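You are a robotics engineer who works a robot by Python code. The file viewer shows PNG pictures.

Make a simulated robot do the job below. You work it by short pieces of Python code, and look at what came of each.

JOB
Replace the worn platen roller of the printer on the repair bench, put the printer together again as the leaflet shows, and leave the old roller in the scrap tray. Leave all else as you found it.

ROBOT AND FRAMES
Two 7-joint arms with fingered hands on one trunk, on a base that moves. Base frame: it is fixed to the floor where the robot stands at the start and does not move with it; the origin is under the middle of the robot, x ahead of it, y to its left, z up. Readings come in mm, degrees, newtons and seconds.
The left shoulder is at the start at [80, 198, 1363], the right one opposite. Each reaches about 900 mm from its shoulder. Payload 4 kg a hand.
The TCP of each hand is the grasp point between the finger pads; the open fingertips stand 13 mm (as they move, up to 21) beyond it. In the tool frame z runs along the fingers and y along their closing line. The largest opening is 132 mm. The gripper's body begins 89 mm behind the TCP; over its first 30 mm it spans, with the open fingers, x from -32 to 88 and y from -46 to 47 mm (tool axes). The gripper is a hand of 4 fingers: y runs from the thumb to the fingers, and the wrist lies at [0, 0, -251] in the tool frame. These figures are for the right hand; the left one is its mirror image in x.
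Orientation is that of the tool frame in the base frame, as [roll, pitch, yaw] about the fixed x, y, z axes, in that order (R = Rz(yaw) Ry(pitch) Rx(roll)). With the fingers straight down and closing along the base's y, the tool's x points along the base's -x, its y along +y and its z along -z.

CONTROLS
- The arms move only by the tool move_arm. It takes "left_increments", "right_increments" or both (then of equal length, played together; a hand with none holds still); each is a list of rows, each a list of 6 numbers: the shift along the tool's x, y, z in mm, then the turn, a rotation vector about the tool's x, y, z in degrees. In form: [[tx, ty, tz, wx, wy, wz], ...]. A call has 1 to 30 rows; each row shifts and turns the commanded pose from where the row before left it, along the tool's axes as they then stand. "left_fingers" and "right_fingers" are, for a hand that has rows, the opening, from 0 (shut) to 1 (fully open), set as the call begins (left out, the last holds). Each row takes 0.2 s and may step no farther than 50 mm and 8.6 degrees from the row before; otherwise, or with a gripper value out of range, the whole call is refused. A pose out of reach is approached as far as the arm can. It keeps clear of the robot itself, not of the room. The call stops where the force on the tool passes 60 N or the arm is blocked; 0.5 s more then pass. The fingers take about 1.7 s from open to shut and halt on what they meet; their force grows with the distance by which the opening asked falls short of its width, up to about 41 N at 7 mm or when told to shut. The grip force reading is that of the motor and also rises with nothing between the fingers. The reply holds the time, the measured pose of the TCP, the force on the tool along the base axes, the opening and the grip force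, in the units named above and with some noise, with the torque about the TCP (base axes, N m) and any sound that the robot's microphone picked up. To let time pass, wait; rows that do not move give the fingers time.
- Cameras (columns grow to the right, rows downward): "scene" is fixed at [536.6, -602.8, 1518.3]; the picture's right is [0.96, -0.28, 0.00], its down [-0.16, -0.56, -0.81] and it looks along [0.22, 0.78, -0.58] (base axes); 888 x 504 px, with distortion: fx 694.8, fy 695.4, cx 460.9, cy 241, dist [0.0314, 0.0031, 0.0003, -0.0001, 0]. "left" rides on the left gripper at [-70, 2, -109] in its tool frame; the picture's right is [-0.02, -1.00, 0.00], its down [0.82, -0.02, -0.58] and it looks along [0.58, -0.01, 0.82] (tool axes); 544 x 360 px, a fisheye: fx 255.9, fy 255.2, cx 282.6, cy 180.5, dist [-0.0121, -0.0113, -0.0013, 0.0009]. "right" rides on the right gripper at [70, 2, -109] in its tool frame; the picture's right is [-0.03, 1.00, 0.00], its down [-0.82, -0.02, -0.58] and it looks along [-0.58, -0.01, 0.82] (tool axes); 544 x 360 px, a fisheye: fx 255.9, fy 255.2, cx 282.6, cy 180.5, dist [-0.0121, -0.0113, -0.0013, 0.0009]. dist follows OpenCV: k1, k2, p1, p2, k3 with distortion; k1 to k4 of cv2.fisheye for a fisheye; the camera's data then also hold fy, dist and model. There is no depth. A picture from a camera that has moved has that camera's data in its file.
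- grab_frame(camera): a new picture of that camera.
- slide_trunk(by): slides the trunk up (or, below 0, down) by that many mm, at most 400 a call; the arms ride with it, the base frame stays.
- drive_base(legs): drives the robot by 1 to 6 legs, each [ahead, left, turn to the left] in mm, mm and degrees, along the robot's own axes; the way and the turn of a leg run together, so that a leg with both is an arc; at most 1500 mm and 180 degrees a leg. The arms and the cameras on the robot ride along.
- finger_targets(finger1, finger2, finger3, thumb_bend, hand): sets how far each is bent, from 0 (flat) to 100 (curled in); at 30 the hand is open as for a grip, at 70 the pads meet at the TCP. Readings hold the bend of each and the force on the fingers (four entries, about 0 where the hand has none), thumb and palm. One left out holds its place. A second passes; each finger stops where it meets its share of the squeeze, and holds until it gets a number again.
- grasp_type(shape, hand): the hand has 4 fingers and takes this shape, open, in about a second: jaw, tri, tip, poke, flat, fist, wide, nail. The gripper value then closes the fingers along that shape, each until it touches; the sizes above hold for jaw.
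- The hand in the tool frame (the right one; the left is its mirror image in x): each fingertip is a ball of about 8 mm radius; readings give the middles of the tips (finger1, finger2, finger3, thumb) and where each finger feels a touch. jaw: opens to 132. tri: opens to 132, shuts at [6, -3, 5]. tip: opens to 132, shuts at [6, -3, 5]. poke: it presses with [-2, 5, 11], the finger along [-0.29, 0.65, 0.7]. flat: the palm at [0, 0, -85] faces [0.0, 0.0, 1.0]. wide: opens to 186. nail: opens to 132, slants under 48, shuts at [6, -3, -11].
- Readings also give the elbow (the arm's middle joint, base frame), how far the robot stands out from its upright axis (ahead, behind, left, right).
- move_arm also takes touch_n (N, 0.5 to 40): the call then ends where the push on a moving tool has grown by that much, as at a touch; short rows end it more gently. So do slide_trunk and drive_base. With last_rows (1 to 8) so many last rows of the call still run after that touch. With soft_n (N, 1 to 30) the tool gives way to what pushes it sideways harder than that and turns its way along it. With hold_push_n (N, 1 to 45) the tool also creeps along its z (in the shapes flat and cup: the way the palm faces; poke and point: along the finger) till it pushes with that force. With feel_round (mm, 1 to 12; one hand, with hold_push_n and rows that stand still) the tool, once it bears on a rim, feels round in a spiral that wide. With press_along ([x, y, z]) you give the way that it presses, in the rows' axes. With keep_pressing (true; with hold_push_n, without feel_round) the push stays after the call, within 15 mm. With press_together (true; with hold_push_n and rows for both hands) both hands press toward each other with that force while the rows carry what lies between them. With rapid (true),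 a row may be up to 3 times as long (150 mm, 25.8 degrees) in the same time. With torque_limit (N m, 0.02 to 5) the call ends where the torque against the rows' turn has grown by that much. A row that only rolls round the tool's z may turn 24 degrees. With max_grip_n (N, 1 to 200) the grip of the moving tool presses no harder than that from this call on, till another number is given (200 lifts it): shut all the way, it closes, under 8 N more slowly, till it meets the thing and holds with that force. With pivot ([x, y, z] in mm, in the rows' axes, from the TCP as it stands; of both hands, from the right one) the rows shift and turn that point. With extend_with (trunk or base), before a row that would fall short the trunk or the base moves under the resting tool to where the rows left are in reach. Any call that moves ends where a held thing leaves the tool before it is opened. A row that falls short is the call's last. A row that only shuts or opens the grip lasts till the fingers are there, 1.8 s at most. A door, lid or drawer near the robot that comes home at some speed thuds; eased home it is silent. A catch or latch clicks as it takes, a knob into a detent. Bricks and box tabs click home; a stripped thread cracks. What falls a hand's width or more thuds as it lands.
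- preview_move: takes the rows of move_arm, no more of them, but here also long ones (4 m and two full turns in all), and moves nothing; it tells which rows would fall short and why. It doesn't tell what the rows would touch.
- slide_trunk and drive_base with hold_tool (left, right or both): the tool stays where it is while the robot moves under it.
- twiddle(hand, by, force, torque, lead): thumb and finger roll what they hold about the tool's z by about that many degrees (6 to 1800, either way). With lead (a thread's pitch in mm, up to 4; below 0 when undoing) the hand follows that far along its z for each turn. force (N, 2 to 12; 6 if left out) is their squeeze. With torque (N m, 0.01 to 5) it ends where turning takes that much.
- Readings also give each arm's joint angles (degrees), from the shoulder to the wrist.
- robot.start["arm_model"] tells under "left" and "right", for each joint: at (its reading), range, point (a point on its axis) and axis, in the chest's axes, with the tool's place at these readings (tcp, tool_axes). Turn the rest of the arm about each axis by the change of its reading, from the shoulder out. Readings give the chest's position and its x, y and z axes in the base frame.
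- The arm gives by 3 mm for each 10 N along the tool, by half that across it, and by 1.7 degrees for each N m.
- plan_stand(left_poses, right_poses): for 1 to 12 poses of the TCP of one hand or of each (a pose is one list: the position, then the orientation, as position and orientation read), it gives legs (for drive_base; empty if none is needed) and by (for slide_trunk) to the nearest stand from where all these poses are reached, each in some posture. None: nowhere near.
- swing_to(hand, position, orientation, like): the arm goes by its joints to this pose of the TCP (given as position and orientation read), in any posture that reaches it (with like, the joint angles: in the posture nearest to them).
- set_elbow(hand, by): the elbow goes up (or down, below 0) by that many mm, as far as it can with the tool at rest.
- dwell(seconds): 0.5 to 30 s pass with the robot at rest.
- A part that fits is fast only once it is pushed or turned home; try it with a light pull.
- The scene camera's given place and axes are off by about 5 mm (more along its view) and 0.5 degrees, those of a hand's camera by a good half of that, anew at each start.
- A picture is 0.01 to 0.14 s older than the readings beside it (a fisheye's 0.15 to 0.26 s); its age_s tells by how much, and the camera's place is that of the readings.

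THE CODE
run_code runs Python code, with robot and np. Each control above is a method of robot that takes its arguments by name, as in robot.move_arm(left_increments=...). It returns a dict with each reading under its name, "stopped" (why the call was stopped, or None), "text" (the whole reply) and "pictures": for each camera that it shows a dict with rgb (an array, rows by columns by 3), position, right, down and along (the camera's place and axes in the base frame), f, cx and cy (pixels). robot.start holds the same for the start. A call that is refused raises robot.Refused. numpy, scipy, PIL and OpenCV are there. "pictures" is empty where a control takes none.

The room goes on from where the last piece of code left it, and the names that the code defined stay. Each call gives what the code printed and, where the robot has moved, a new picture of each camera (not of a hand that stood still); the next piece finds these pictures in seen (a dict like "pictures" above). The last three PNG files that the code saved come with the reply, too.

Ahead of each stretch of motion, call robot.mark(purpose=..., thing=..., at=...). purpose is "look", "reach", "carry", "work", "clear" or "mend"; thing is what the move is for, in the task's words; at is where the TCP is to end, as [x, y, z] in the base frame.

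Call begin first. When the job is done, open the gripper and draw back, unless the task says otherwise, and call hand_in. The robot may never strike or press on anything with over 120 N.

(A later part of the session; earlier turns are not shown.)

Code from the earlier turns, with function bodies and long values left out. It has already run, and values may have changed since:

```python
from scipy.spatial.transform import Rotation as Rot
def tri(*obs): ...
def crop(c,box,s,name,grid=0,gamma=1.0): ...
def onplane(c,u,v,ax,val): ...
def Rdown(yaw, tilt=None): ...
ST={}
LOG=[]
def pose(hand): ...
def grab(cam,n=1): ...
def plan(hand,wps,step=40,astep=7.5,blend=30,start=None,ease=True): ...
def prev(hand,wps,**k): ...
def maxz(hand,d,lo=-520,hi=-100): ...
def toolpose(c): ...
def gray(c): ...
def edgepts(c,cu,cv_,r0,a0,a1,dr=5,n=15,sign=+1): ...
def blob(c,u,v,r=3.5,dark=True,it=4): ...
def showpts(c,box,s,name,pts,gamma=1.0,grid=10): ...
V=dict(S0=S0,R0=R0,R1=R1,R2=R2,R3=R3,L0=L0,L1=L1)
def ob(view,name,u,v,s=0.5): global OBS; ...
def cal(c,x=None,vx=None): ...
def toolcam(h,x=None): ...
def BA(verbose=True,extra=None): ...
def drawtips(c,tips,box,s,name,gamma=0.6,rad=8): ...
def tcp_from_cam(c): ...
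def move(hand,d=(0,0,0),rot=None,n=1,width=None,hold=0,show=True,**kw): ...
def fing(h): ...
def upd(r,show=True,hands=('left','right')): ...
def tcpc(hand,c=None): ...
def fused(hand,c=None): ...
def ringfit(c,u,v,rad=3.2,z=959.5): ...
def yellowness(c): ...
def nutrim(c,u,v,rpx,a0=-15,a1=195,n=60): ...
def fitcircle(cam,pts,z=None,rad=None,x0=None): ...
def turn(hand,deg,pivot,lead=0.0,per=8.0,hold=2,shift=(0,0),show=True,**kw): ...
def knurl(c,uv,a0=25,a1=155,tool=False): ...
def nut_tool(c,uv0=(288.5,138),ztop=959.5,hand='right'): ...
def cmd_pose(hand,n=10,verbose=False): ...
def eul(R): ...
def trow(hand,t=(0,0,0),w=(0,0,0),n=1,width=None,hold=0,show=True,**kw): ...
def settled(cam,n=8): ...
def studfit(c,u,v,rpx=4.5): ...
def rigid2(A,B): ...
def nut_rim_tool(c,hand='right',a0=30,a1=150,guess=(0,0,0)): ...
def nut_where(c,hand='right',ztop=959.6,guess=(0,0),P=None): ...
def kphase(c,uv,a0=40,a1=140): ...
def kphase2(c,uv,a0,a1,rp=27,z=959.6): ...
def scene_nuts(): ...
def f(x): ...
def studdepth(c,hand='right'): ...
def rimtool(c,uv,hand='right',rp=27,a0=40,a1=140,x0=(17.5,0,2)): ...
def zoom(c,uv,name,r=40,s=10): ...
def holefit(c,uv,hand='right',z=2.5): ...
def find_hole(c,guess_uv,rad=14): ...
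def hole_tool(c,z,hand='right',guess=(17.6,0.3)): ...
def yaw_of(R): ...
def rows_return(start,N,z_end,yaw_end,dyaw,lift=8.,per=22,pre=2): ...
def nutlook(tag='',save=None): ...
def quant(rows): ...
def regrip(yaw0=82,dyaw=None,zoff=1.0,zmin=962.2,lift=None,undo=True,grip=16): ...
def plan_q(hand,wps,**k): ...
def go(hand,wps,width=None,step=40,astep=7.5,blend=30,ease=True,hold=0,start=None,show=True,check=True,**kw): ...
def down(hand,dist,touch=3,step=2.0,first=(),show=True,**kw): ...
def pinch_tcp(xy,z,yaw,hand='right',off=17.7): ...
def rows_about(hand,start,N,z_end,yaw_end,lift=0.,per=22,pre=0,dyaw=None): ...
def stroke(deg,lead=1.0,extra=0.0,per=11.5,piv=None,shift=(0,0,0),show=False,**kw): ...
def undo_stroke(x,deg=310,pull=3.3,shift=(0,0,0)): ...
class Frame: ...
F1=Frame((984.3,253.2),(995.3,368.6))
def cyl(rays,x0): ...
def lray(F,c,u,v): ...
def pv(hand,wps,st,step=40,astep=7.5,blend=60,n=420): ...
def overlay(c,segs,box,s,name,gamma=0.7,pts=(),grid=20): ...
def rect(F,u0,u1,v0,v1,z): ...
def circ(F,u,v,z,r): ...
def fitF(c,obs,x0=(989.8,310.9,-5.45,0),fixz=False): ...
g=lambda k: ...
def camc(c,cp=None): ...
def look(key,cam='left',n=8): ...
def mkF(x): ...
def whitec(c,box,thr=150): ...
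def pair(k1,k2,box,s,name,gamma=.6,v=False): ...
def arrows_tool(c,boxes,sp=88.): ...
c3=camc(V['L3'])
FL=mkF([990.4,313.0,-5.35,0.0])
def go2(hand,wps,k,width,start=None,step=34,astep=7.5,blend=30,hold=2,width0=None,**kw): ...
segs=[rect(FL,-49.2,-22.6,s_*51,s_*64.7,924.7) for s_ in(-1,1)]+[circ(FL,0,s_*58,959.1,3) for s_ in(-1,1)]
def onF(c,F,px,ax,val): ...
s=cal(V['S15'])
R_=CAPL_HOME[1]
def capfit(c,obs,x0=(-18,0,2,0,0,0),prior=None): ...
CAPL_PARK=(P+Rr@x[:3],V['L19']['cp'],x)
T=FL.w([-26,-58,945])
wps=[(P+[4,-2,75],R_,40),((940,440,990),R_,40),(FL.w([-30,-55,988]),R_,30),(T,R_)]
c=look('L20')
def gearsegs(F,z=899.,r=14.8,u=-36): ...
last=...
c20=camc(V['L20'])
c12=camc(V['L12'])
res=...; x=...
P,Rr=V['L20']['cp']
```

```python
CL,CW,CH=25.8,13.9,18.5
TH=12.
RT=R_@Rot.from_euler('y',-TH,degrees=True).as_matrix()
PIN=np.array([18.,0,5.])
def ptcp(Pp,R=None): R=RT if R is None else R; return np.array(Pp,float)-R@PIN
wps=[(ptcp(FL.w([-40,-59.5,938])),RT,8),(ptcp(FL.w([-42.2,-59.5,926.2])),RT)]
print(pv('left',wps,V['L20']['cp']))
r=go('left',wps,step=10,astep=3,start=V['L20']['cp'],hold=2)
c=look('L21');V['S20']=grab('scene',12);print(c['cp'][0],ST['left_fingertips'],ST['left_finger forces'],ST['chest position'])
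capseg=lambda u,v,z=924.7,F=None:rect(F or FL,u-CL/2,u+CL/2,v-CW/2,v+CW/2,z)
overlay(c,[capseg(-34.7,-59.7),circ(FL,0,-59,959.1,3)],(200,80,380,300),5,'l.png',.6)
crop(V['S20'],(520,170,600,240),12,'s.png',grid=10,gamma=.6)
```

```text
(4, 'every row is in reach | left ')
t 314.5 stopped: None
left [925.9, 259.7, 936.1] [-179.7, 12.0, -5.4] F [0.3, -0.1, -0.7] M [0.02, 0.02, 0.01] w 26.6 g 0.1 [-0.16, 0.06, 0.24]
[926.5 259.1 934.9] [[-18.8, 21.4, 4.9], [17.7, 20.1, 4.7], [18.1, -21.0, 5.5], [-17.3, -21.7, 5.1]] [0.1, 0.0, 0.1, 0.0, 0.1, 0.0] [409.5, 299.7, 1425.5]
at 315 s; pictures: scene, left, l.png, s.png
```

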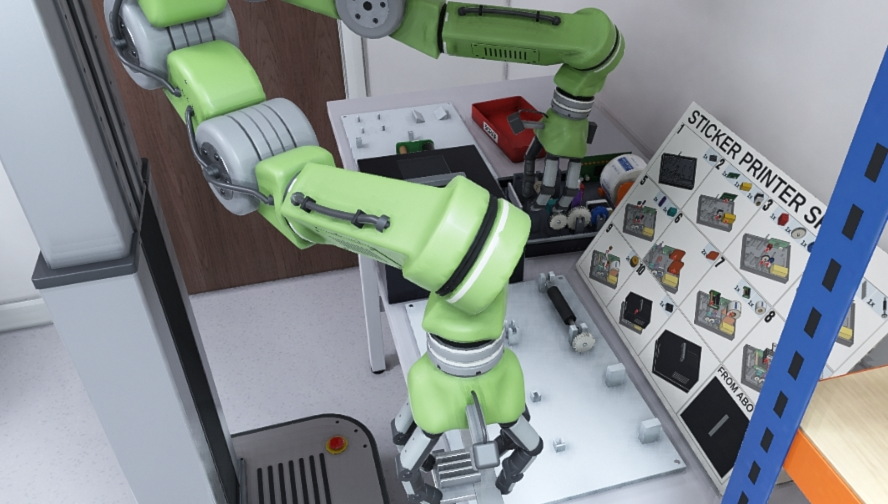

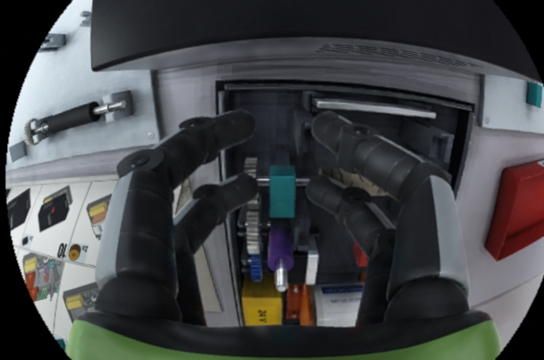

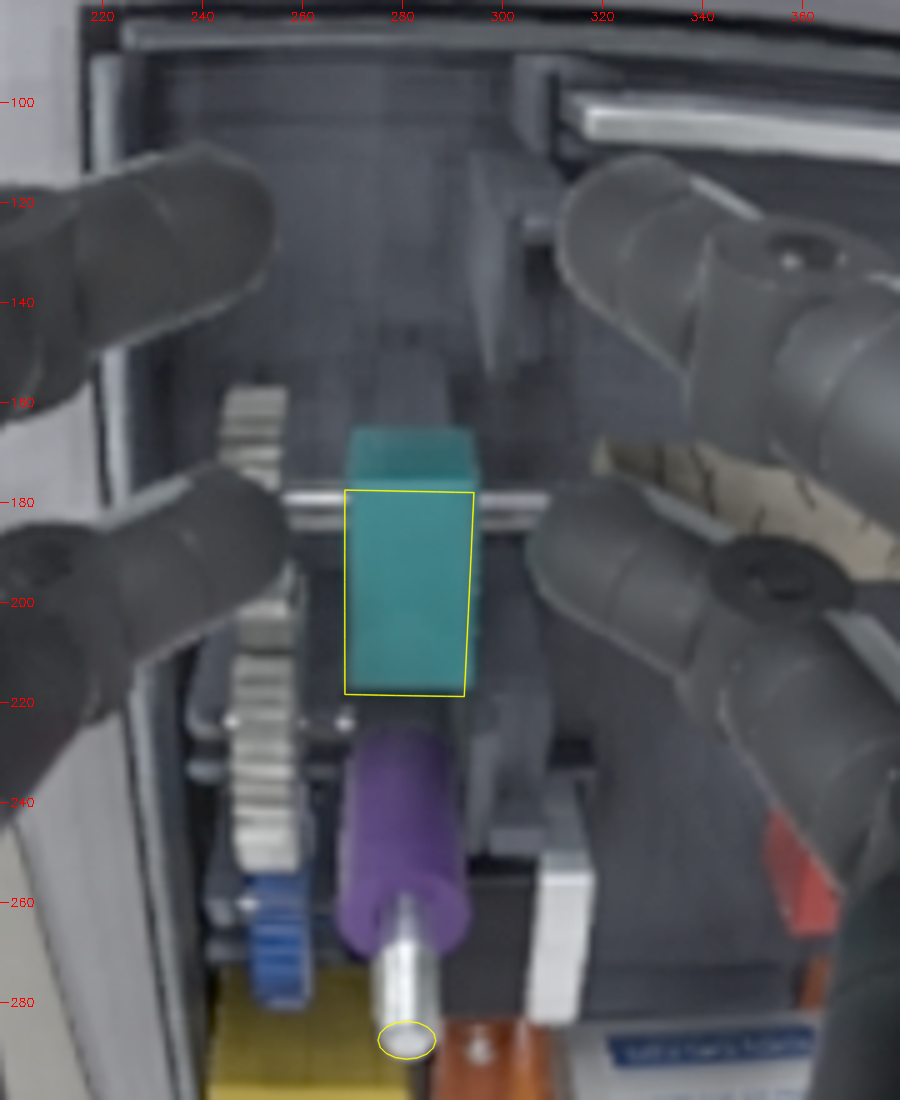

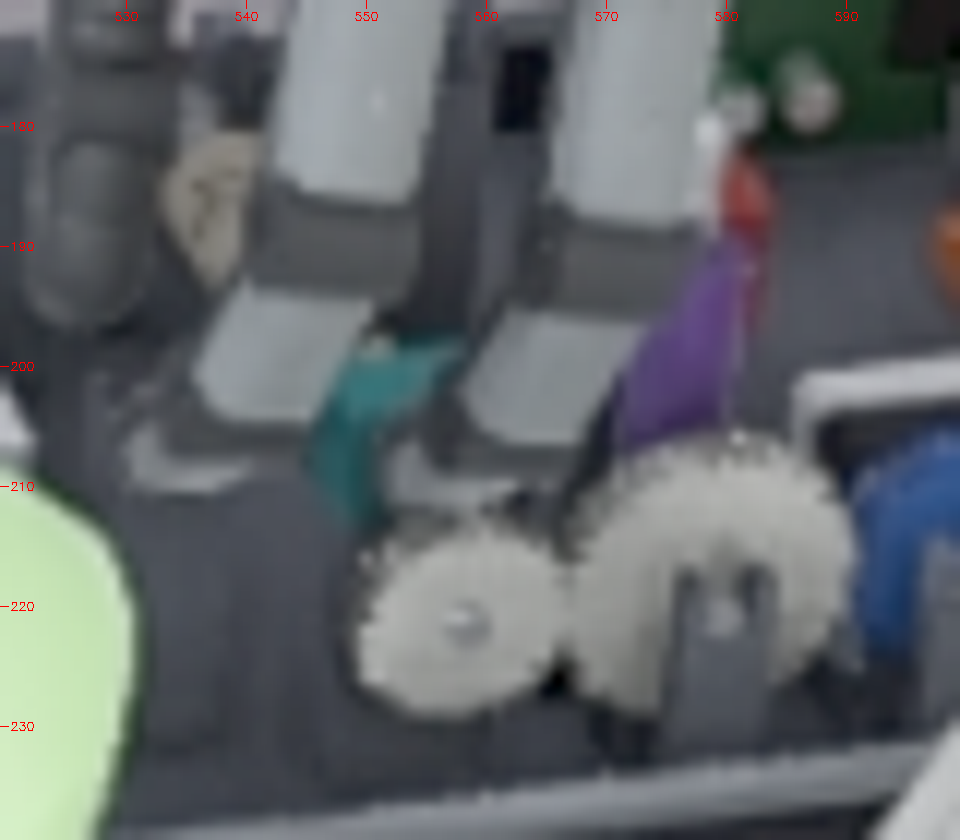

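```python
def mv(hand,d,n=1,hold=0,width=None,show=True,st=None,**kw):
    """shift by d (base axes) from the commanded pose, in n equal rows"""
    P,R=st or cmd_pose(hand,6);t=R.T@np.array(d,float)/n
    rows=quant([np.r_[t,0,0,0]]*n)+[[0]*6]*hold
    a={hand+'_increments':rows}
    if width is not None: a[hand+'_fingers']=float(np.clip(width/132.,0,1))
    return upd(robot.move_arm(**a,**kw),show,(hand,))
r=mv('left',[-0.5,0.3,-4.3],2,hold=1)
if abs(ST['left_wrist_force'][2])<2.5 and max(ST['left_finger forces'])<1:
    r=upd(robot.move_arm(left_increments=[[0]*6]*5,left_fingers=0.0,max_grip_n=12),True,('left',))
print(ST['left_fingertips'],ST['left_finger forces'],ST.get('left_touch'))
c=look('L22');CAPR_HOME=c['cp']
overlay(c,[capseg(-35.6,-59.2)],(200,80,380,300),5,'l.png',.6)
```

```text
t 315.6 stopped: None
left [926.4, 259.4, 931.2] [-179.8, 11.9, -5.5] F [-0.4, 0.6, 2.1] M [-0.05, -0.06, 0.01] w 26.6 g 0.0 
[[-18.8, 21.4, 4.9], [17.7, 20.1, 4.7], [18.1, -21.0, 5.5], [-17.3, -21.7, 5.1]] [0.0, 2.4, 0.1, 0.0, 0.0, 0.0] [None, [23.1, 18.9, 14.2], None, None]
at 316 s; pictures: scene, left, l.png
```

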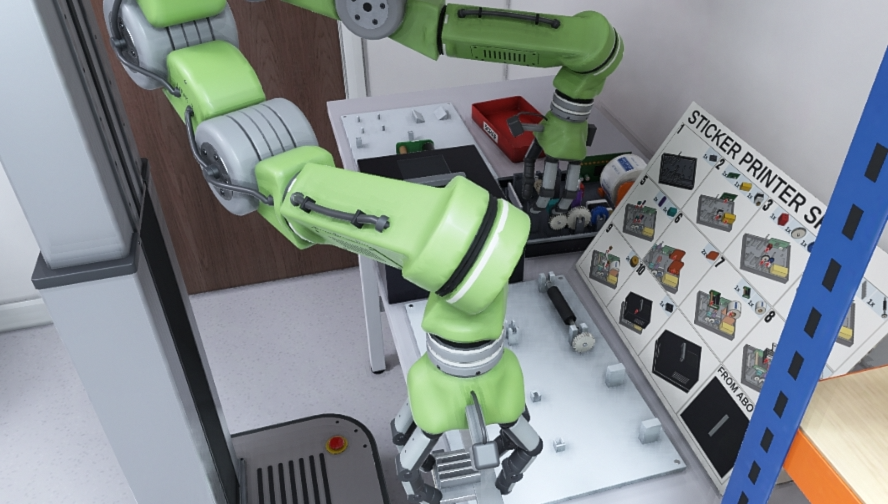

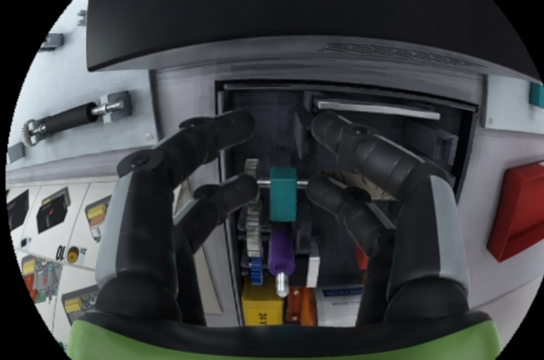

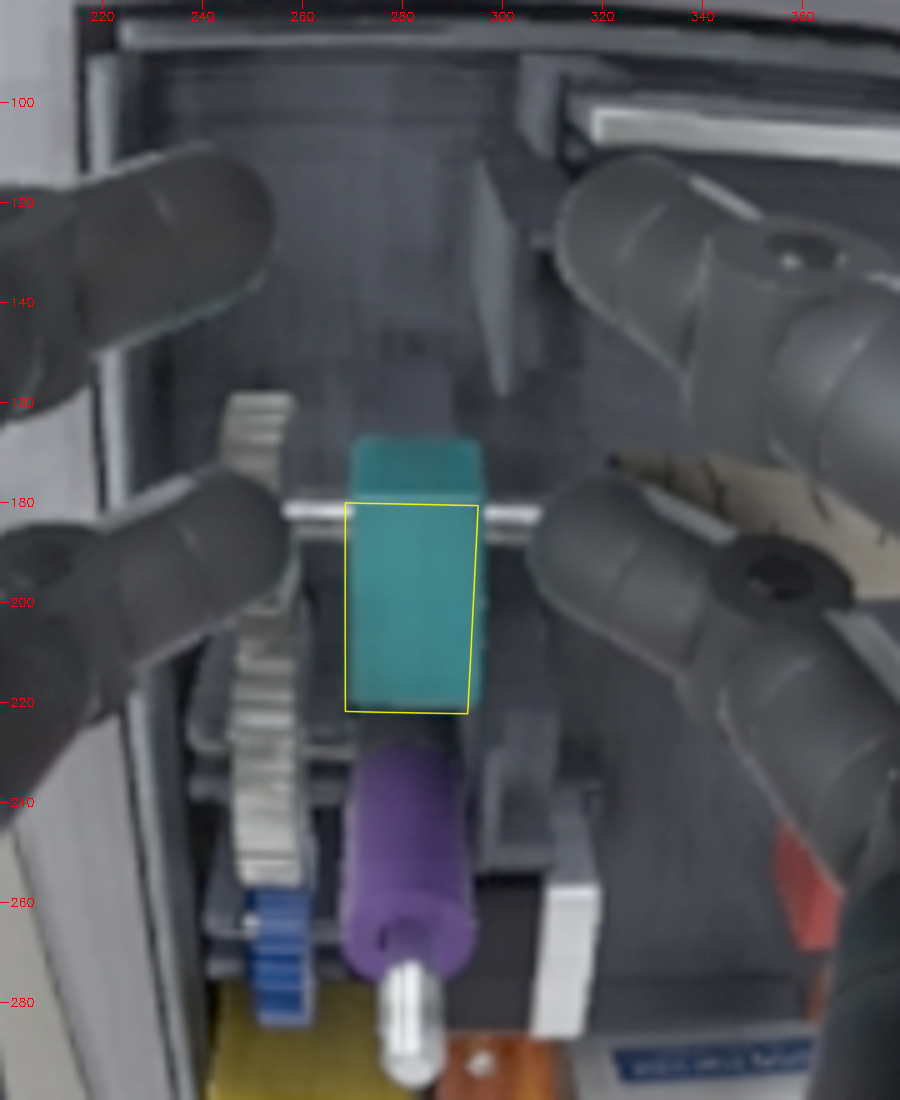

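```python
r=upd(robot.move_arm(left_increments=[[-0.1,0,-0.5,0,0,0]]+[[0]*6]*4,left_fingers=0.0,max_grip_n=12),True,('left',))
print(ST['left_fingertips'],ST['left_finger forces'],ST.get('left_touch'))
c=look('L23');CAPR_HOME=c['cp']
overlay(c,[capseg(-35.6,-59.2)],(200,80,380,300),5,'l.png',.6)
```

```text
t 318.0 stopped: None
left [926.6, 259.0, 930.9] [-179.7, 12.0, -5.4] F [0.0, -0.4, 0.0] M [-0.02, -0.02, -0.02] w 2.0 g 12.3 [-0.38, -0.16, 0.2]
[[-18.4, 4.5, 4.0], [17.8, 10.5, 5.3], [18.1, -15.4, 4.8], [-17.8, -6.0, 3.7]] [0.0, 11.3, 10.8, 0.1, 0.0, 0.1] [None, [18.1, 5.8, 5.0], [17.5, -8.7, 4.8], None]
at 318 s; pictures: scene, left, l.png
```

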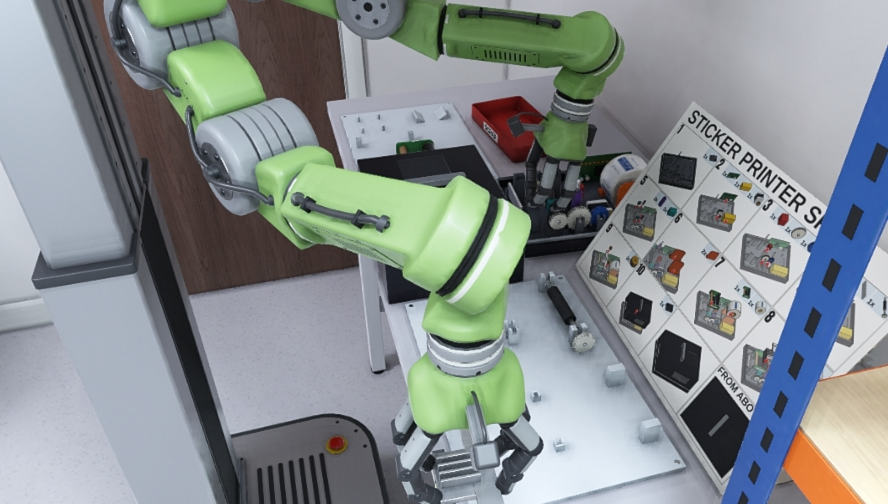

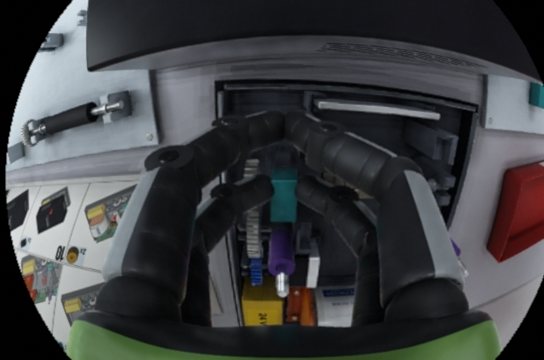

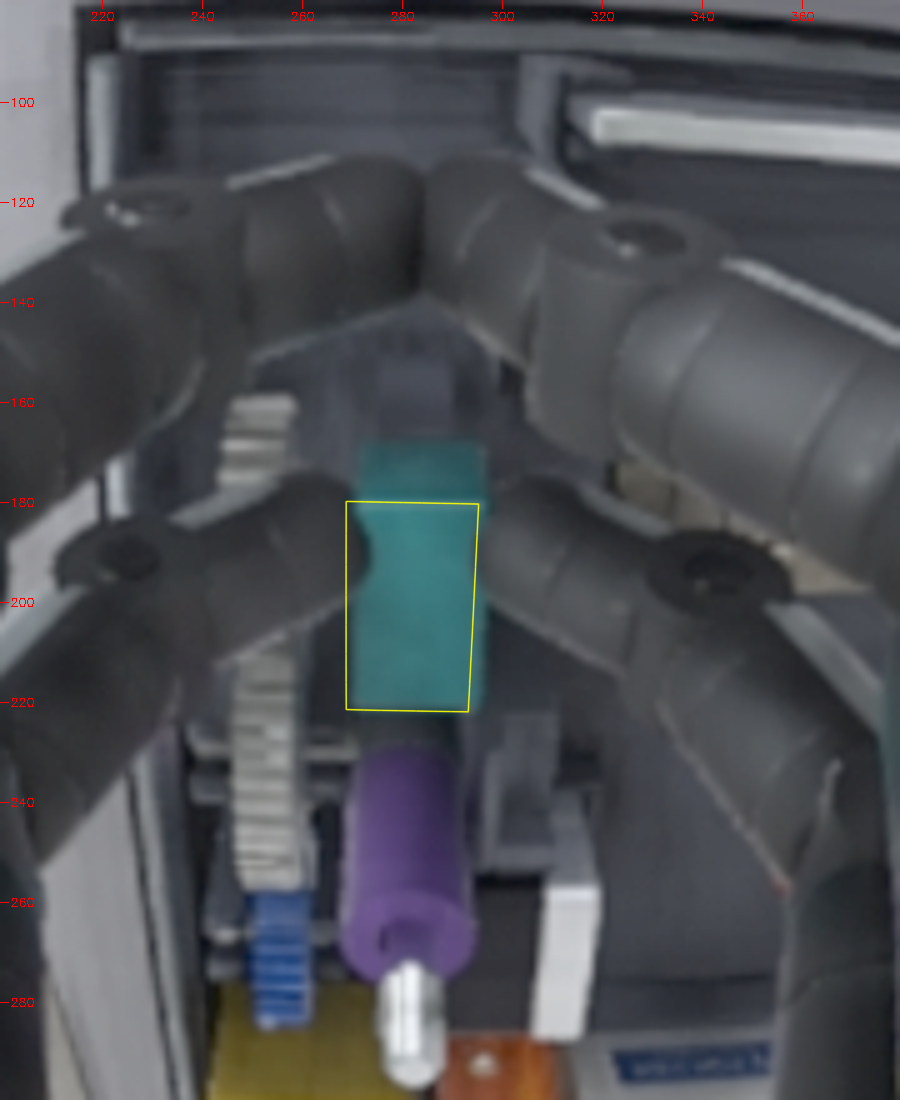

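```python
robot.mark(purpose='carry',thing='bearing cap (right)',at=[876,602,882])
P,Rr=CAPR_HOME
rows=quant([np.r_[Rr.T@np.array([0,0,d]),0,0,0] for d in (1.5,2,3,4,4,3.5)])+[[0]*6]*2
r=upd(robot.move_arm(left_increments=rows,touch_n=8),True,('left',))
print(ST['left_fingertips'],ST['left_finger forces'],ST.get('left_touch'))
c=look('L24');V['S21']=grab('scene',12);CAPR_18=c['cp']
pair('L23','L24',(230,130,340,260),6,'l.png',.55)
crop(V['S21'],(520,160,600,240),10,'s.png',grid=10,gamma=.6)
```

```text
t 319.9 stopped: None
left [926.3, 258.8, 948.2] [-179.7, 12.0, -5.4] F [-0.7, -0.4, 0.7] M [0.03, -0.02, 0.03] w 2.0 g 12.5 [0.14, 0.03, -0.27]
[[-18.4, 4.5, 4.0], [17.8, 10.5, 5.3], [18.1, -15.4, 4.8], [-18.5, -6.1, 4.9]] [0.0, 11.7, 11.6, 0.1, 0.0, 0.1] [None, [17.9, 6.6, 5.1], [17.8, -9.6, 4.9], None]
at 320 s; pictures: scene, left, l.png, s.png
```

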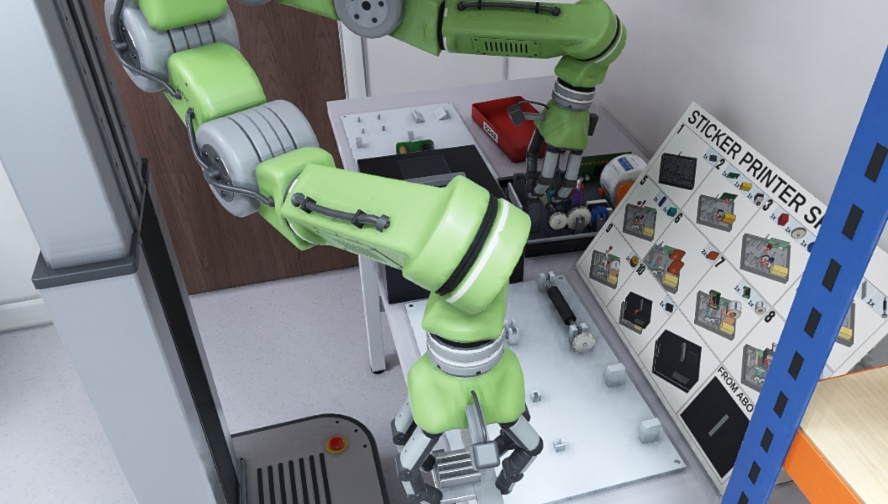

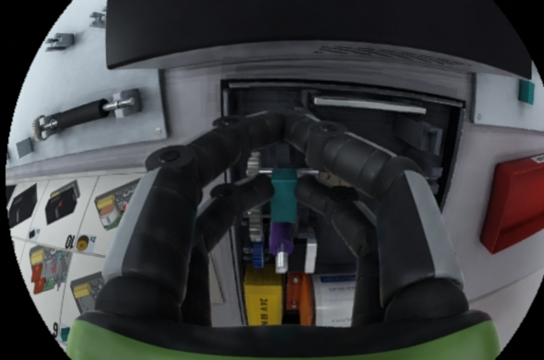

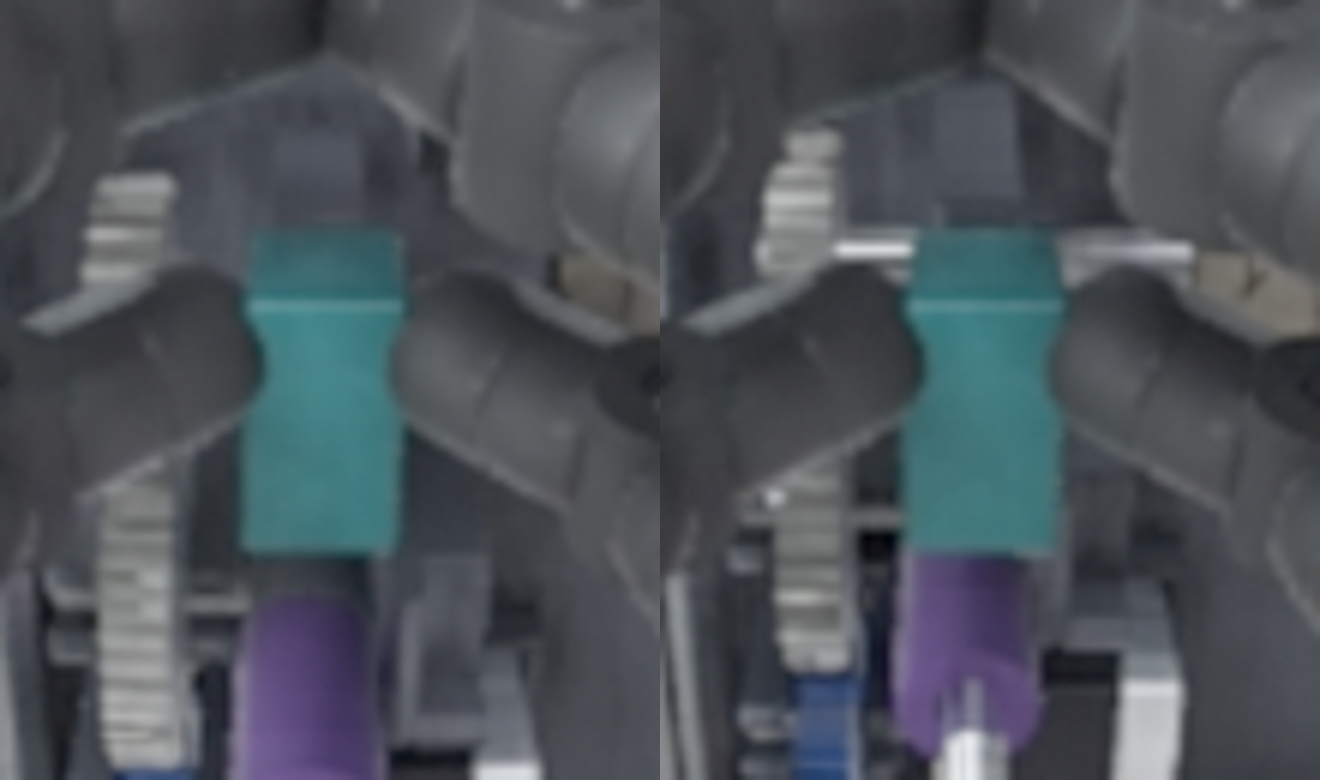

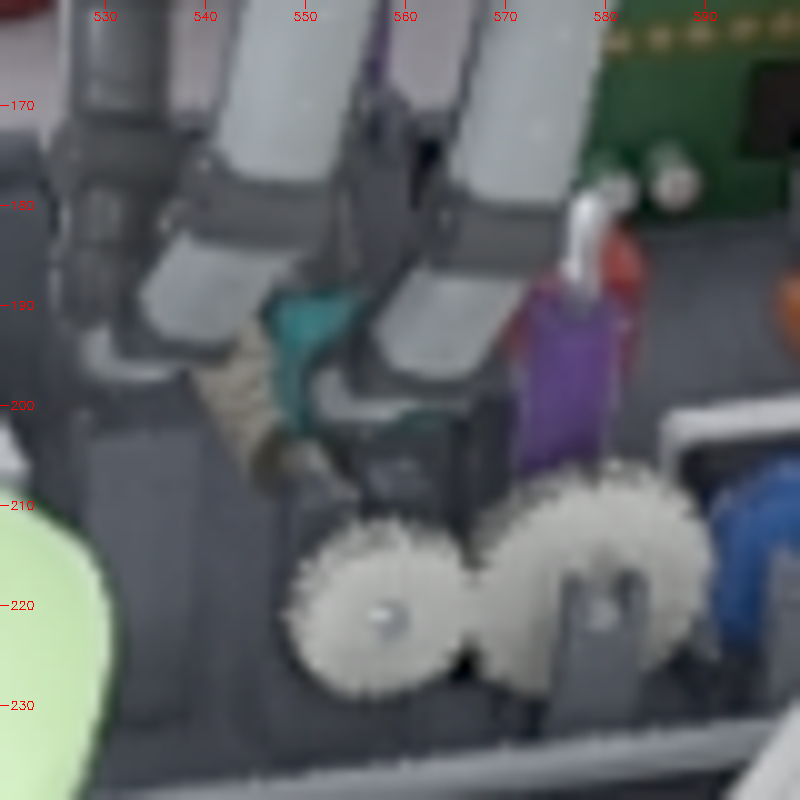

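```python
P,Rr=CAPR_18
x,res=capfit(V['L19'],[((-1,1,1),(264,100.7)),((-1,-1,1),(295.7,101.7)),((1,1,1),(265,151.5)),((1,-1,1),(293.5,151.7)),((-1,1,0),(266.5,91.5)),((-1,-1,0),(293.5,92))],prior=[0,0,0,3,3,0])
CAPL_PARK=(V['L19']['cp'][0]+V['L19']['cp'][1]@x[:3],V['L19']['cp'],x);print(CAPL_PARK[0],x)
zt=CAPR_HOME[0][2]-(924.7-CAPL_PARK[0][2]);print(zt)
wps=[(P+[0,5,22],Rr,15),((925,450,972),Rr,60),((876,602,935),Rr,35),((876,602,zt+1.5),Rr)]
r=go('left',wps,step=36,start=CAPR_18,hold=2)
print(ST['left_fingertips'],ST['left_finger forces'])
c=look('L25');pair('L24','L25',(230,130,340,260),6,'l.png',.55)
```

```text
[880.4 545.  874.8] [-17.5   1.6   5.   -0.    0.1  -0.4]
881.3139174765996
t 323.1 stopped: None
left [875.7, 602.3, 882.1] [-179.8, 12.0, -5.4] F [-0.4, 0.6, 0.8] M [-0.01, -0.05, -0.02] w 2.0 g 12.0 [0.13, 0.11, -0.05]
[[-18.4, 4.5, 4.0], [17.8, 10.5, 5.3], [18.1, -15.4, 4.8], [-18.5, -6.1, 4.9]] [0.0, 11.7, 11.8, 0.0, 0.0, 0.0]
at 323 s; pictures: scene, left, l.png
```

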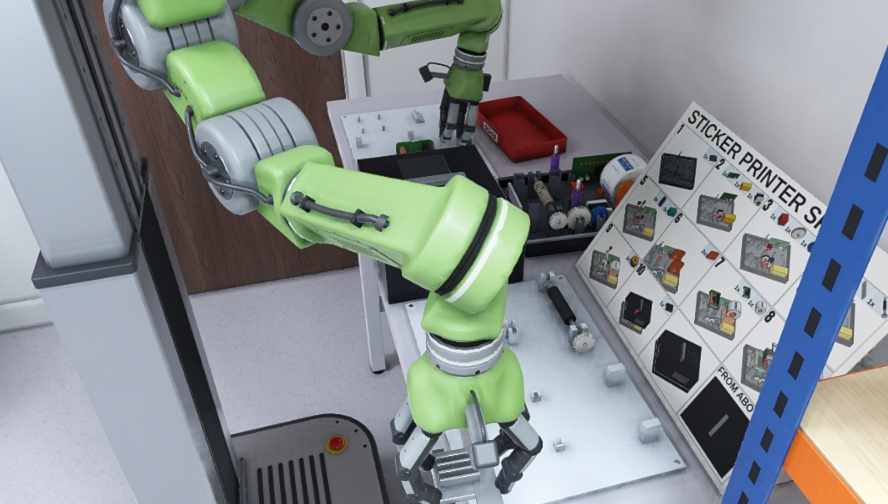

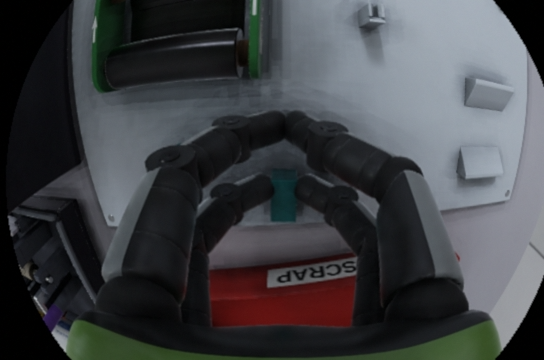

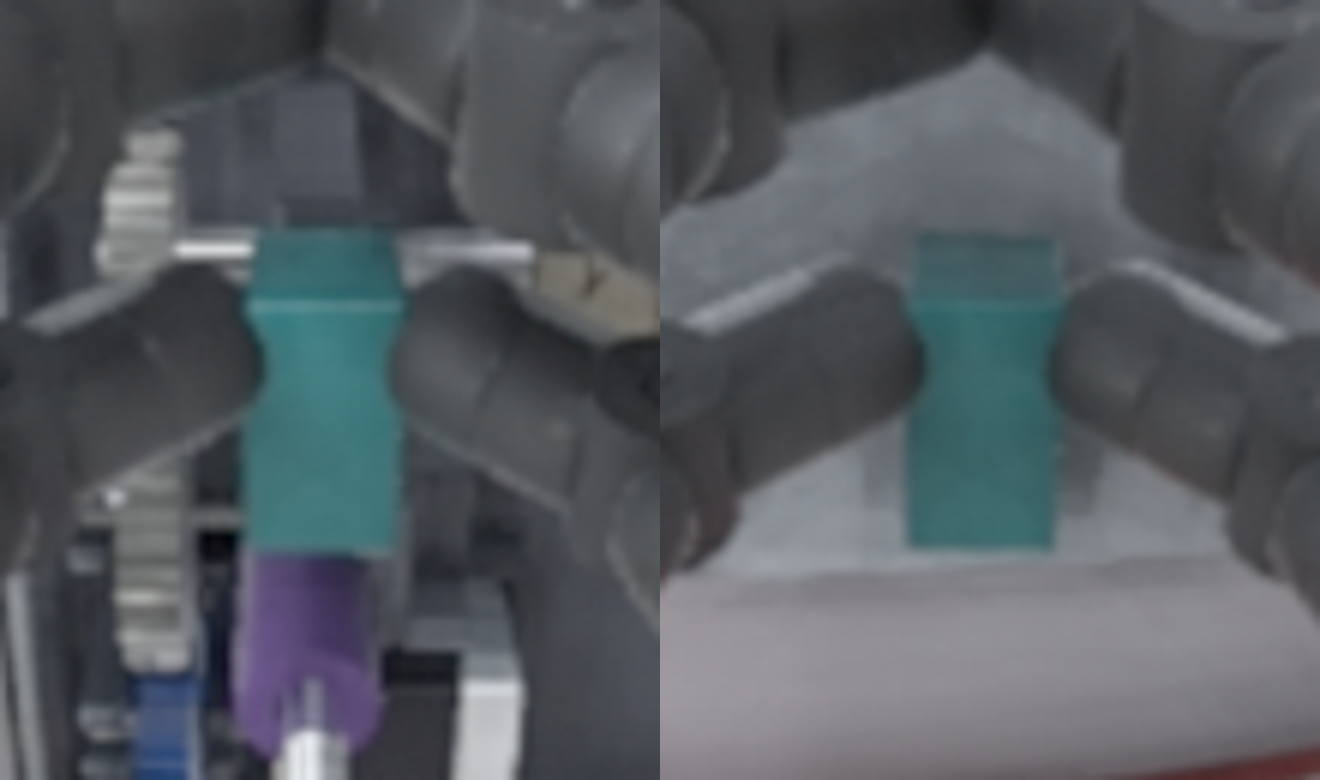

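```python
r=mv('left',[0,0,-1.8],2,hold=1,st=V['L25']['cp'])
robot.mark(purpose='clear',thing='bearing cap (right)',at=[880,595,930])
r=upd(robot.move_arm(left_increments=[[0]*6]*3,left_fingers=32/132),True,('left',))
c=look('L26');pair('L25','L26',(230,130,340,260),6,'l.png',.55)
print(ST['left_fingertips'])
crop(V['L26'],(100,90,460,260),4,'l2.png',grid=20,gamma=.5)
```

```text
t 323.8 stopped: None
left [875.8, 602.1, 881.7] [-179.7, 11.9, -5.4] F [0.0, 0.0, 2.7] M [-0.01, 0.0, 0.06] w 2.0 g 11.9 
t 325.2 stopped: None
left [876.1, 601.9, 880.7] [-179.7, 12.0, -5.4] F [0.1, -0.6, 0.7] M [0.0, 0.01, 0.03] w 32.0 g 0.0 [-0.28, 0.35, 1.09]
[[-18.3, 24.8, 4.8], [18.6, 24.3, 5.3], [18.4, -23.1, 5.0], [-18.5, -24.0, 4.9]]
at 325 s; pictures: scene, left, l.png, l2.png
```

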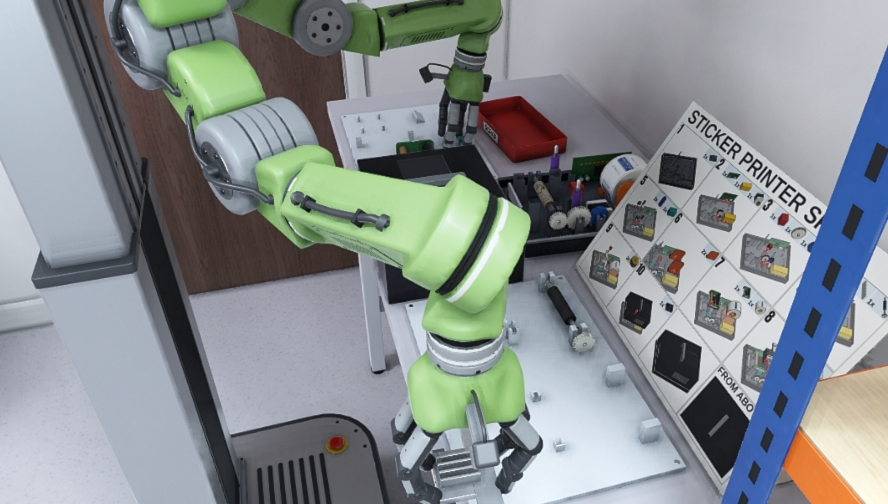

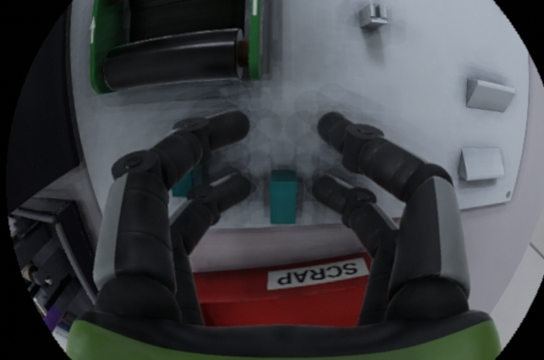

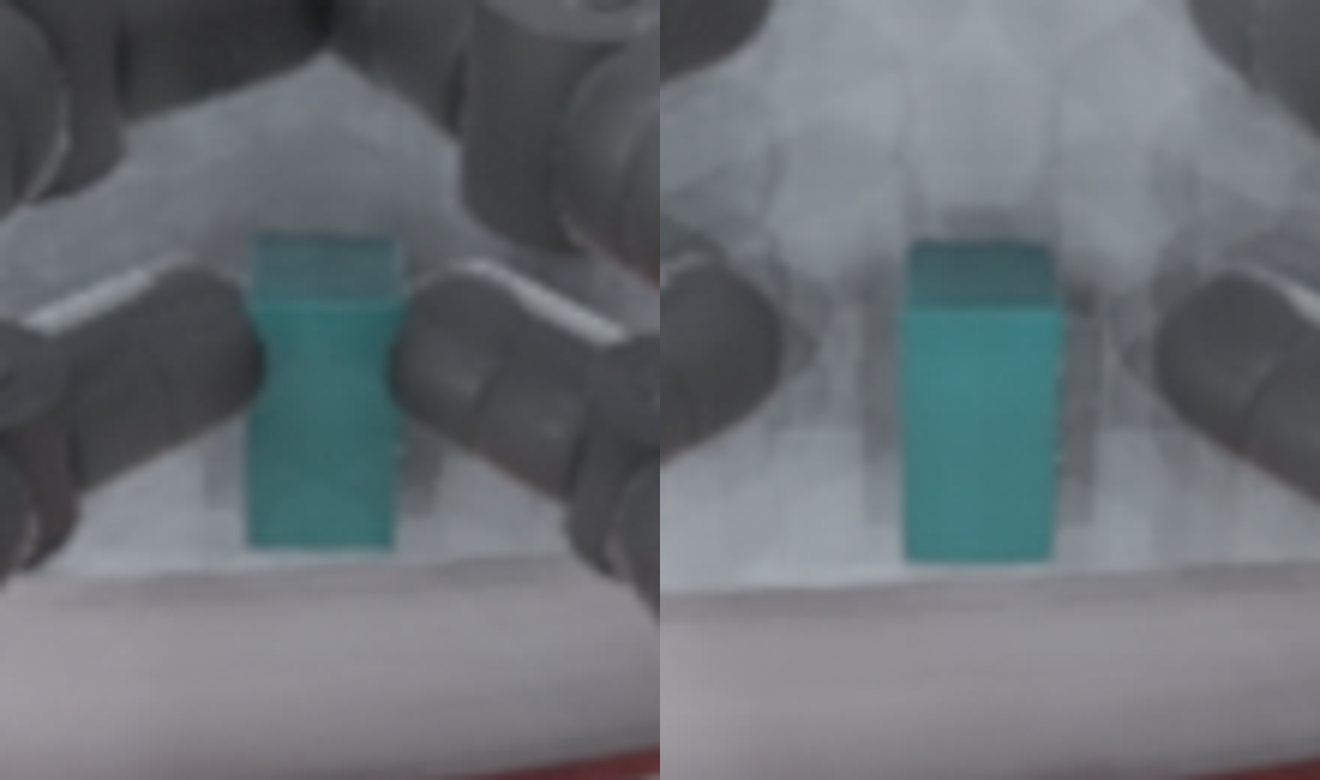

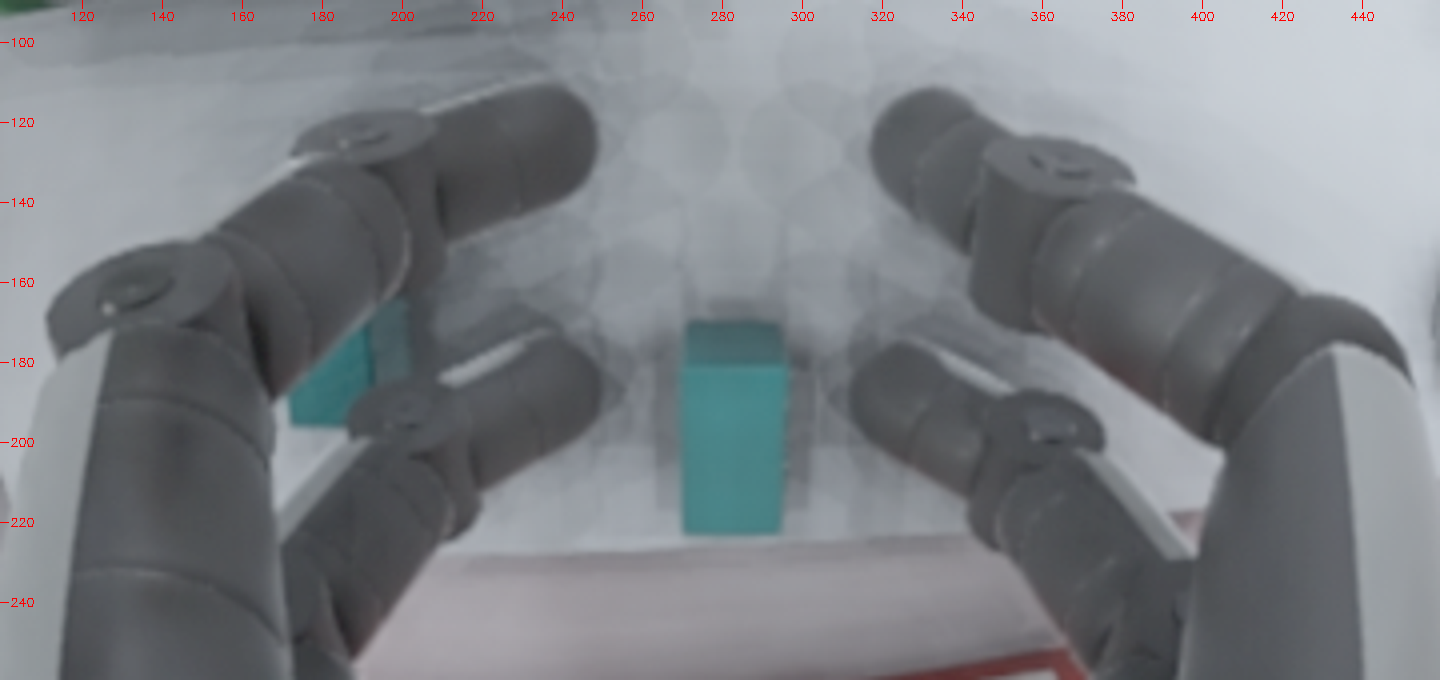

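```python
CAPR_PARK=V['L26']['cp']
tc=toolcam('left')
for nm,px,xs in [('f1 distal',(190,123),(-27,-28)),('f1 mid',(134,161),(-28,-29)),('th distal',(364,131),(-27,-28)),('f2 distal',(201,192),(9,8)),('f3 distal',(361,195),(9,8))]:
    print(nm,[onplane(tc,*px,0,x).round(1).tolist() for x in xs])
c13=camc(V['L13']);c20=camc(V['L20']);c21=camc(V['L21']);c17=camc(V['L17'])
# sensor top corners, motor top corners
print('sensor fr +v',[FL.l(tri(*o)[0]).round(1) for o in [[(c12,236,168),(c13,229.5,193),(c20,385,193)]]])
print('sensor',onF(c12,FL,(236,168),2,914).round(1),onF(c12,FL,(211,167.5),2,914).round(1),onF(c12,FL,(239,189.5),2,914).round(1))
for nm,px,v in [('sensor top front -v',(570.3,186.5),3.5),('sensor top rear -v',(583.5,186),3.5),('sensor top front +v',(569,181.5),23.5),('motor top front',(586,201),-19),('motor top rear',(605.5,198.7),-19)]:
    print(nm,onF(s,F1,px,1,v).round(1))
P,e=tri((c3,253.5,169),(c12,177,174.5));print('motor',FL.l(P).round(1),e)
for nm,cc,px in[('rub -v end',c20,(320,116)),('rub +v end',c12,(243.3,98)),('collar -v',c12,(133,104)),('collar +v',c20,(432,128)),('shaft +v end',c17,(295,102))]:
    print(nm,onF(cc,FL,px,2,899.7).round(1))
crop(grab('scene',10),(505,150,615,245),10,'s.png',grid=10,gamma=.55)
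```

```text
f1 distal [[-27.0, 38.3, -11.9], [-28.0, 37.3, -14.4]]
f1 mid [[-28.0, 47.6, -44.0], [-29.0, 46.3, -45.6]]
th distal [[-27.0, -31.5, -16.9], [-28.0, -30.6, -19.2]]
f2 distal [[9.0, 38.9, -11.5], [8.0, 38.4, -12.8]]
f3 distal [[9.0, -38.7, -11.4], [8.0, -38.2, -12.7]]
sensor fr +v [array([ 21. ,  23.7, 900.9])]
sensor [ 10.4  27.  914. ] [ 10.3   9.1 914. ] [ 28.9  27.7 914. ]
sensor top front -v [ 11.6   3.5 908.3]
sensor top rear -v [ 35.2   3.5 906.4]
sensor top front +v [ 16.   23.5 905.8]
motor top front [ 33.5 -19.  890.4]
motor top rear [ 68.1 -19.  890.7]
motor [ 29.8 -28.5 893.8] [0.5, 0.5]
rub -v end [-35.2 -34.4 899.7]
rub +v end [-34.9  32.3 899.7]
collar -v [-35.5 -51.3 899.7]
collar +v [-33.7  49.3 899.7]
shaft +v end [-36.   64.9 899.7]
at 325 s; pictures: s.png
```

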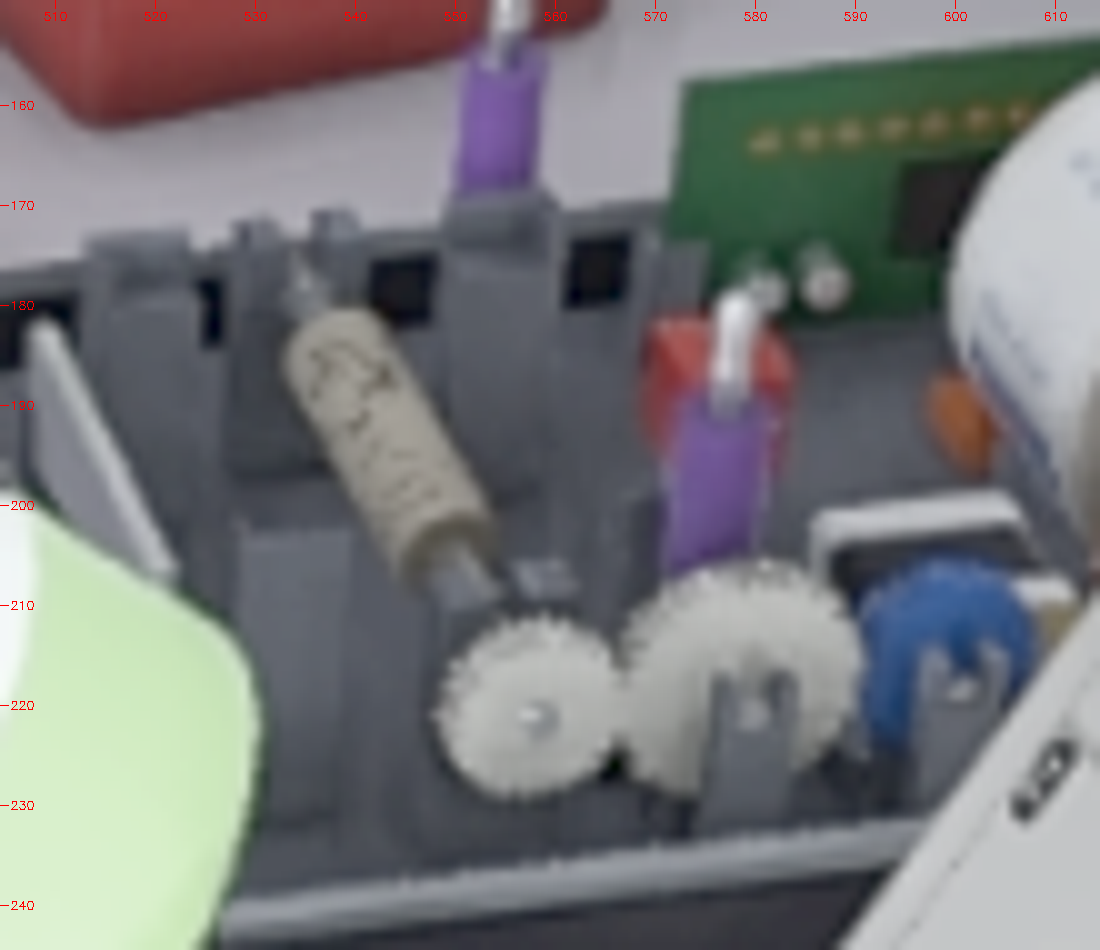

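```python
YR=84.62;RR=Rdown(YR)
P,Rr=CAPR_PARK
robot.mark(purpose='reach',thing='worn platen roller',at=FL.w([-35.3,-5,905]).round().tolist())
wps=[(P+[3,-3,50],Rr,25),((925,470,978),None,50),(FL.w([-38,0,980]),RR,30),(FL.w([-35.3,-5,940]),RR)]
r=go('left',wps,step=34,astep=8,start=CAPR_PARK,hold=2)
c=look('L27');print(c['cp'][0],ST['left_joint angles'])
def rollsegs(F,u=-35.3,z=899.7,v0=-1.0):
    L=lambda du,a,b:[F.w([u+du,v0+a,z]),F.w([u+du,v0+b,z])]
    return [L(9,-33,33),L(-9,-33,33),L(3,-82,66),L(-3,-82,66)]+[[F.w([u+r*np.cos(t),v0+v,z+r*np.sin(t)]) for t in np.linspace(0,np.pi,13)] for v,r in((-72.7,14.8),(-80,14.8),(-33,9),(33,9))]
overlay(c,rollsegs(FL)+[circ(FL,0,-59,959.1,3),circ(FL,0,57.3,959.1,3)],(170,0,400,260),4,'l.png',.55)
```

```text
t 328.9 stopped: None
left [953.7, 311.1, 940.1] [-180.0, -0.1, 84.5] F [1.0, -0.3, 0.2] M [0.01, -0.03, -0.02] w 32.0 g 0.1 [0.41, -0.18, -0.12]
[955.  311.4 940.3] [-22.0, 9.4, 58.7, 22.2, 35.4, -109.9, 52.0]
at 329 s; pictures: scene, left, l.png
```

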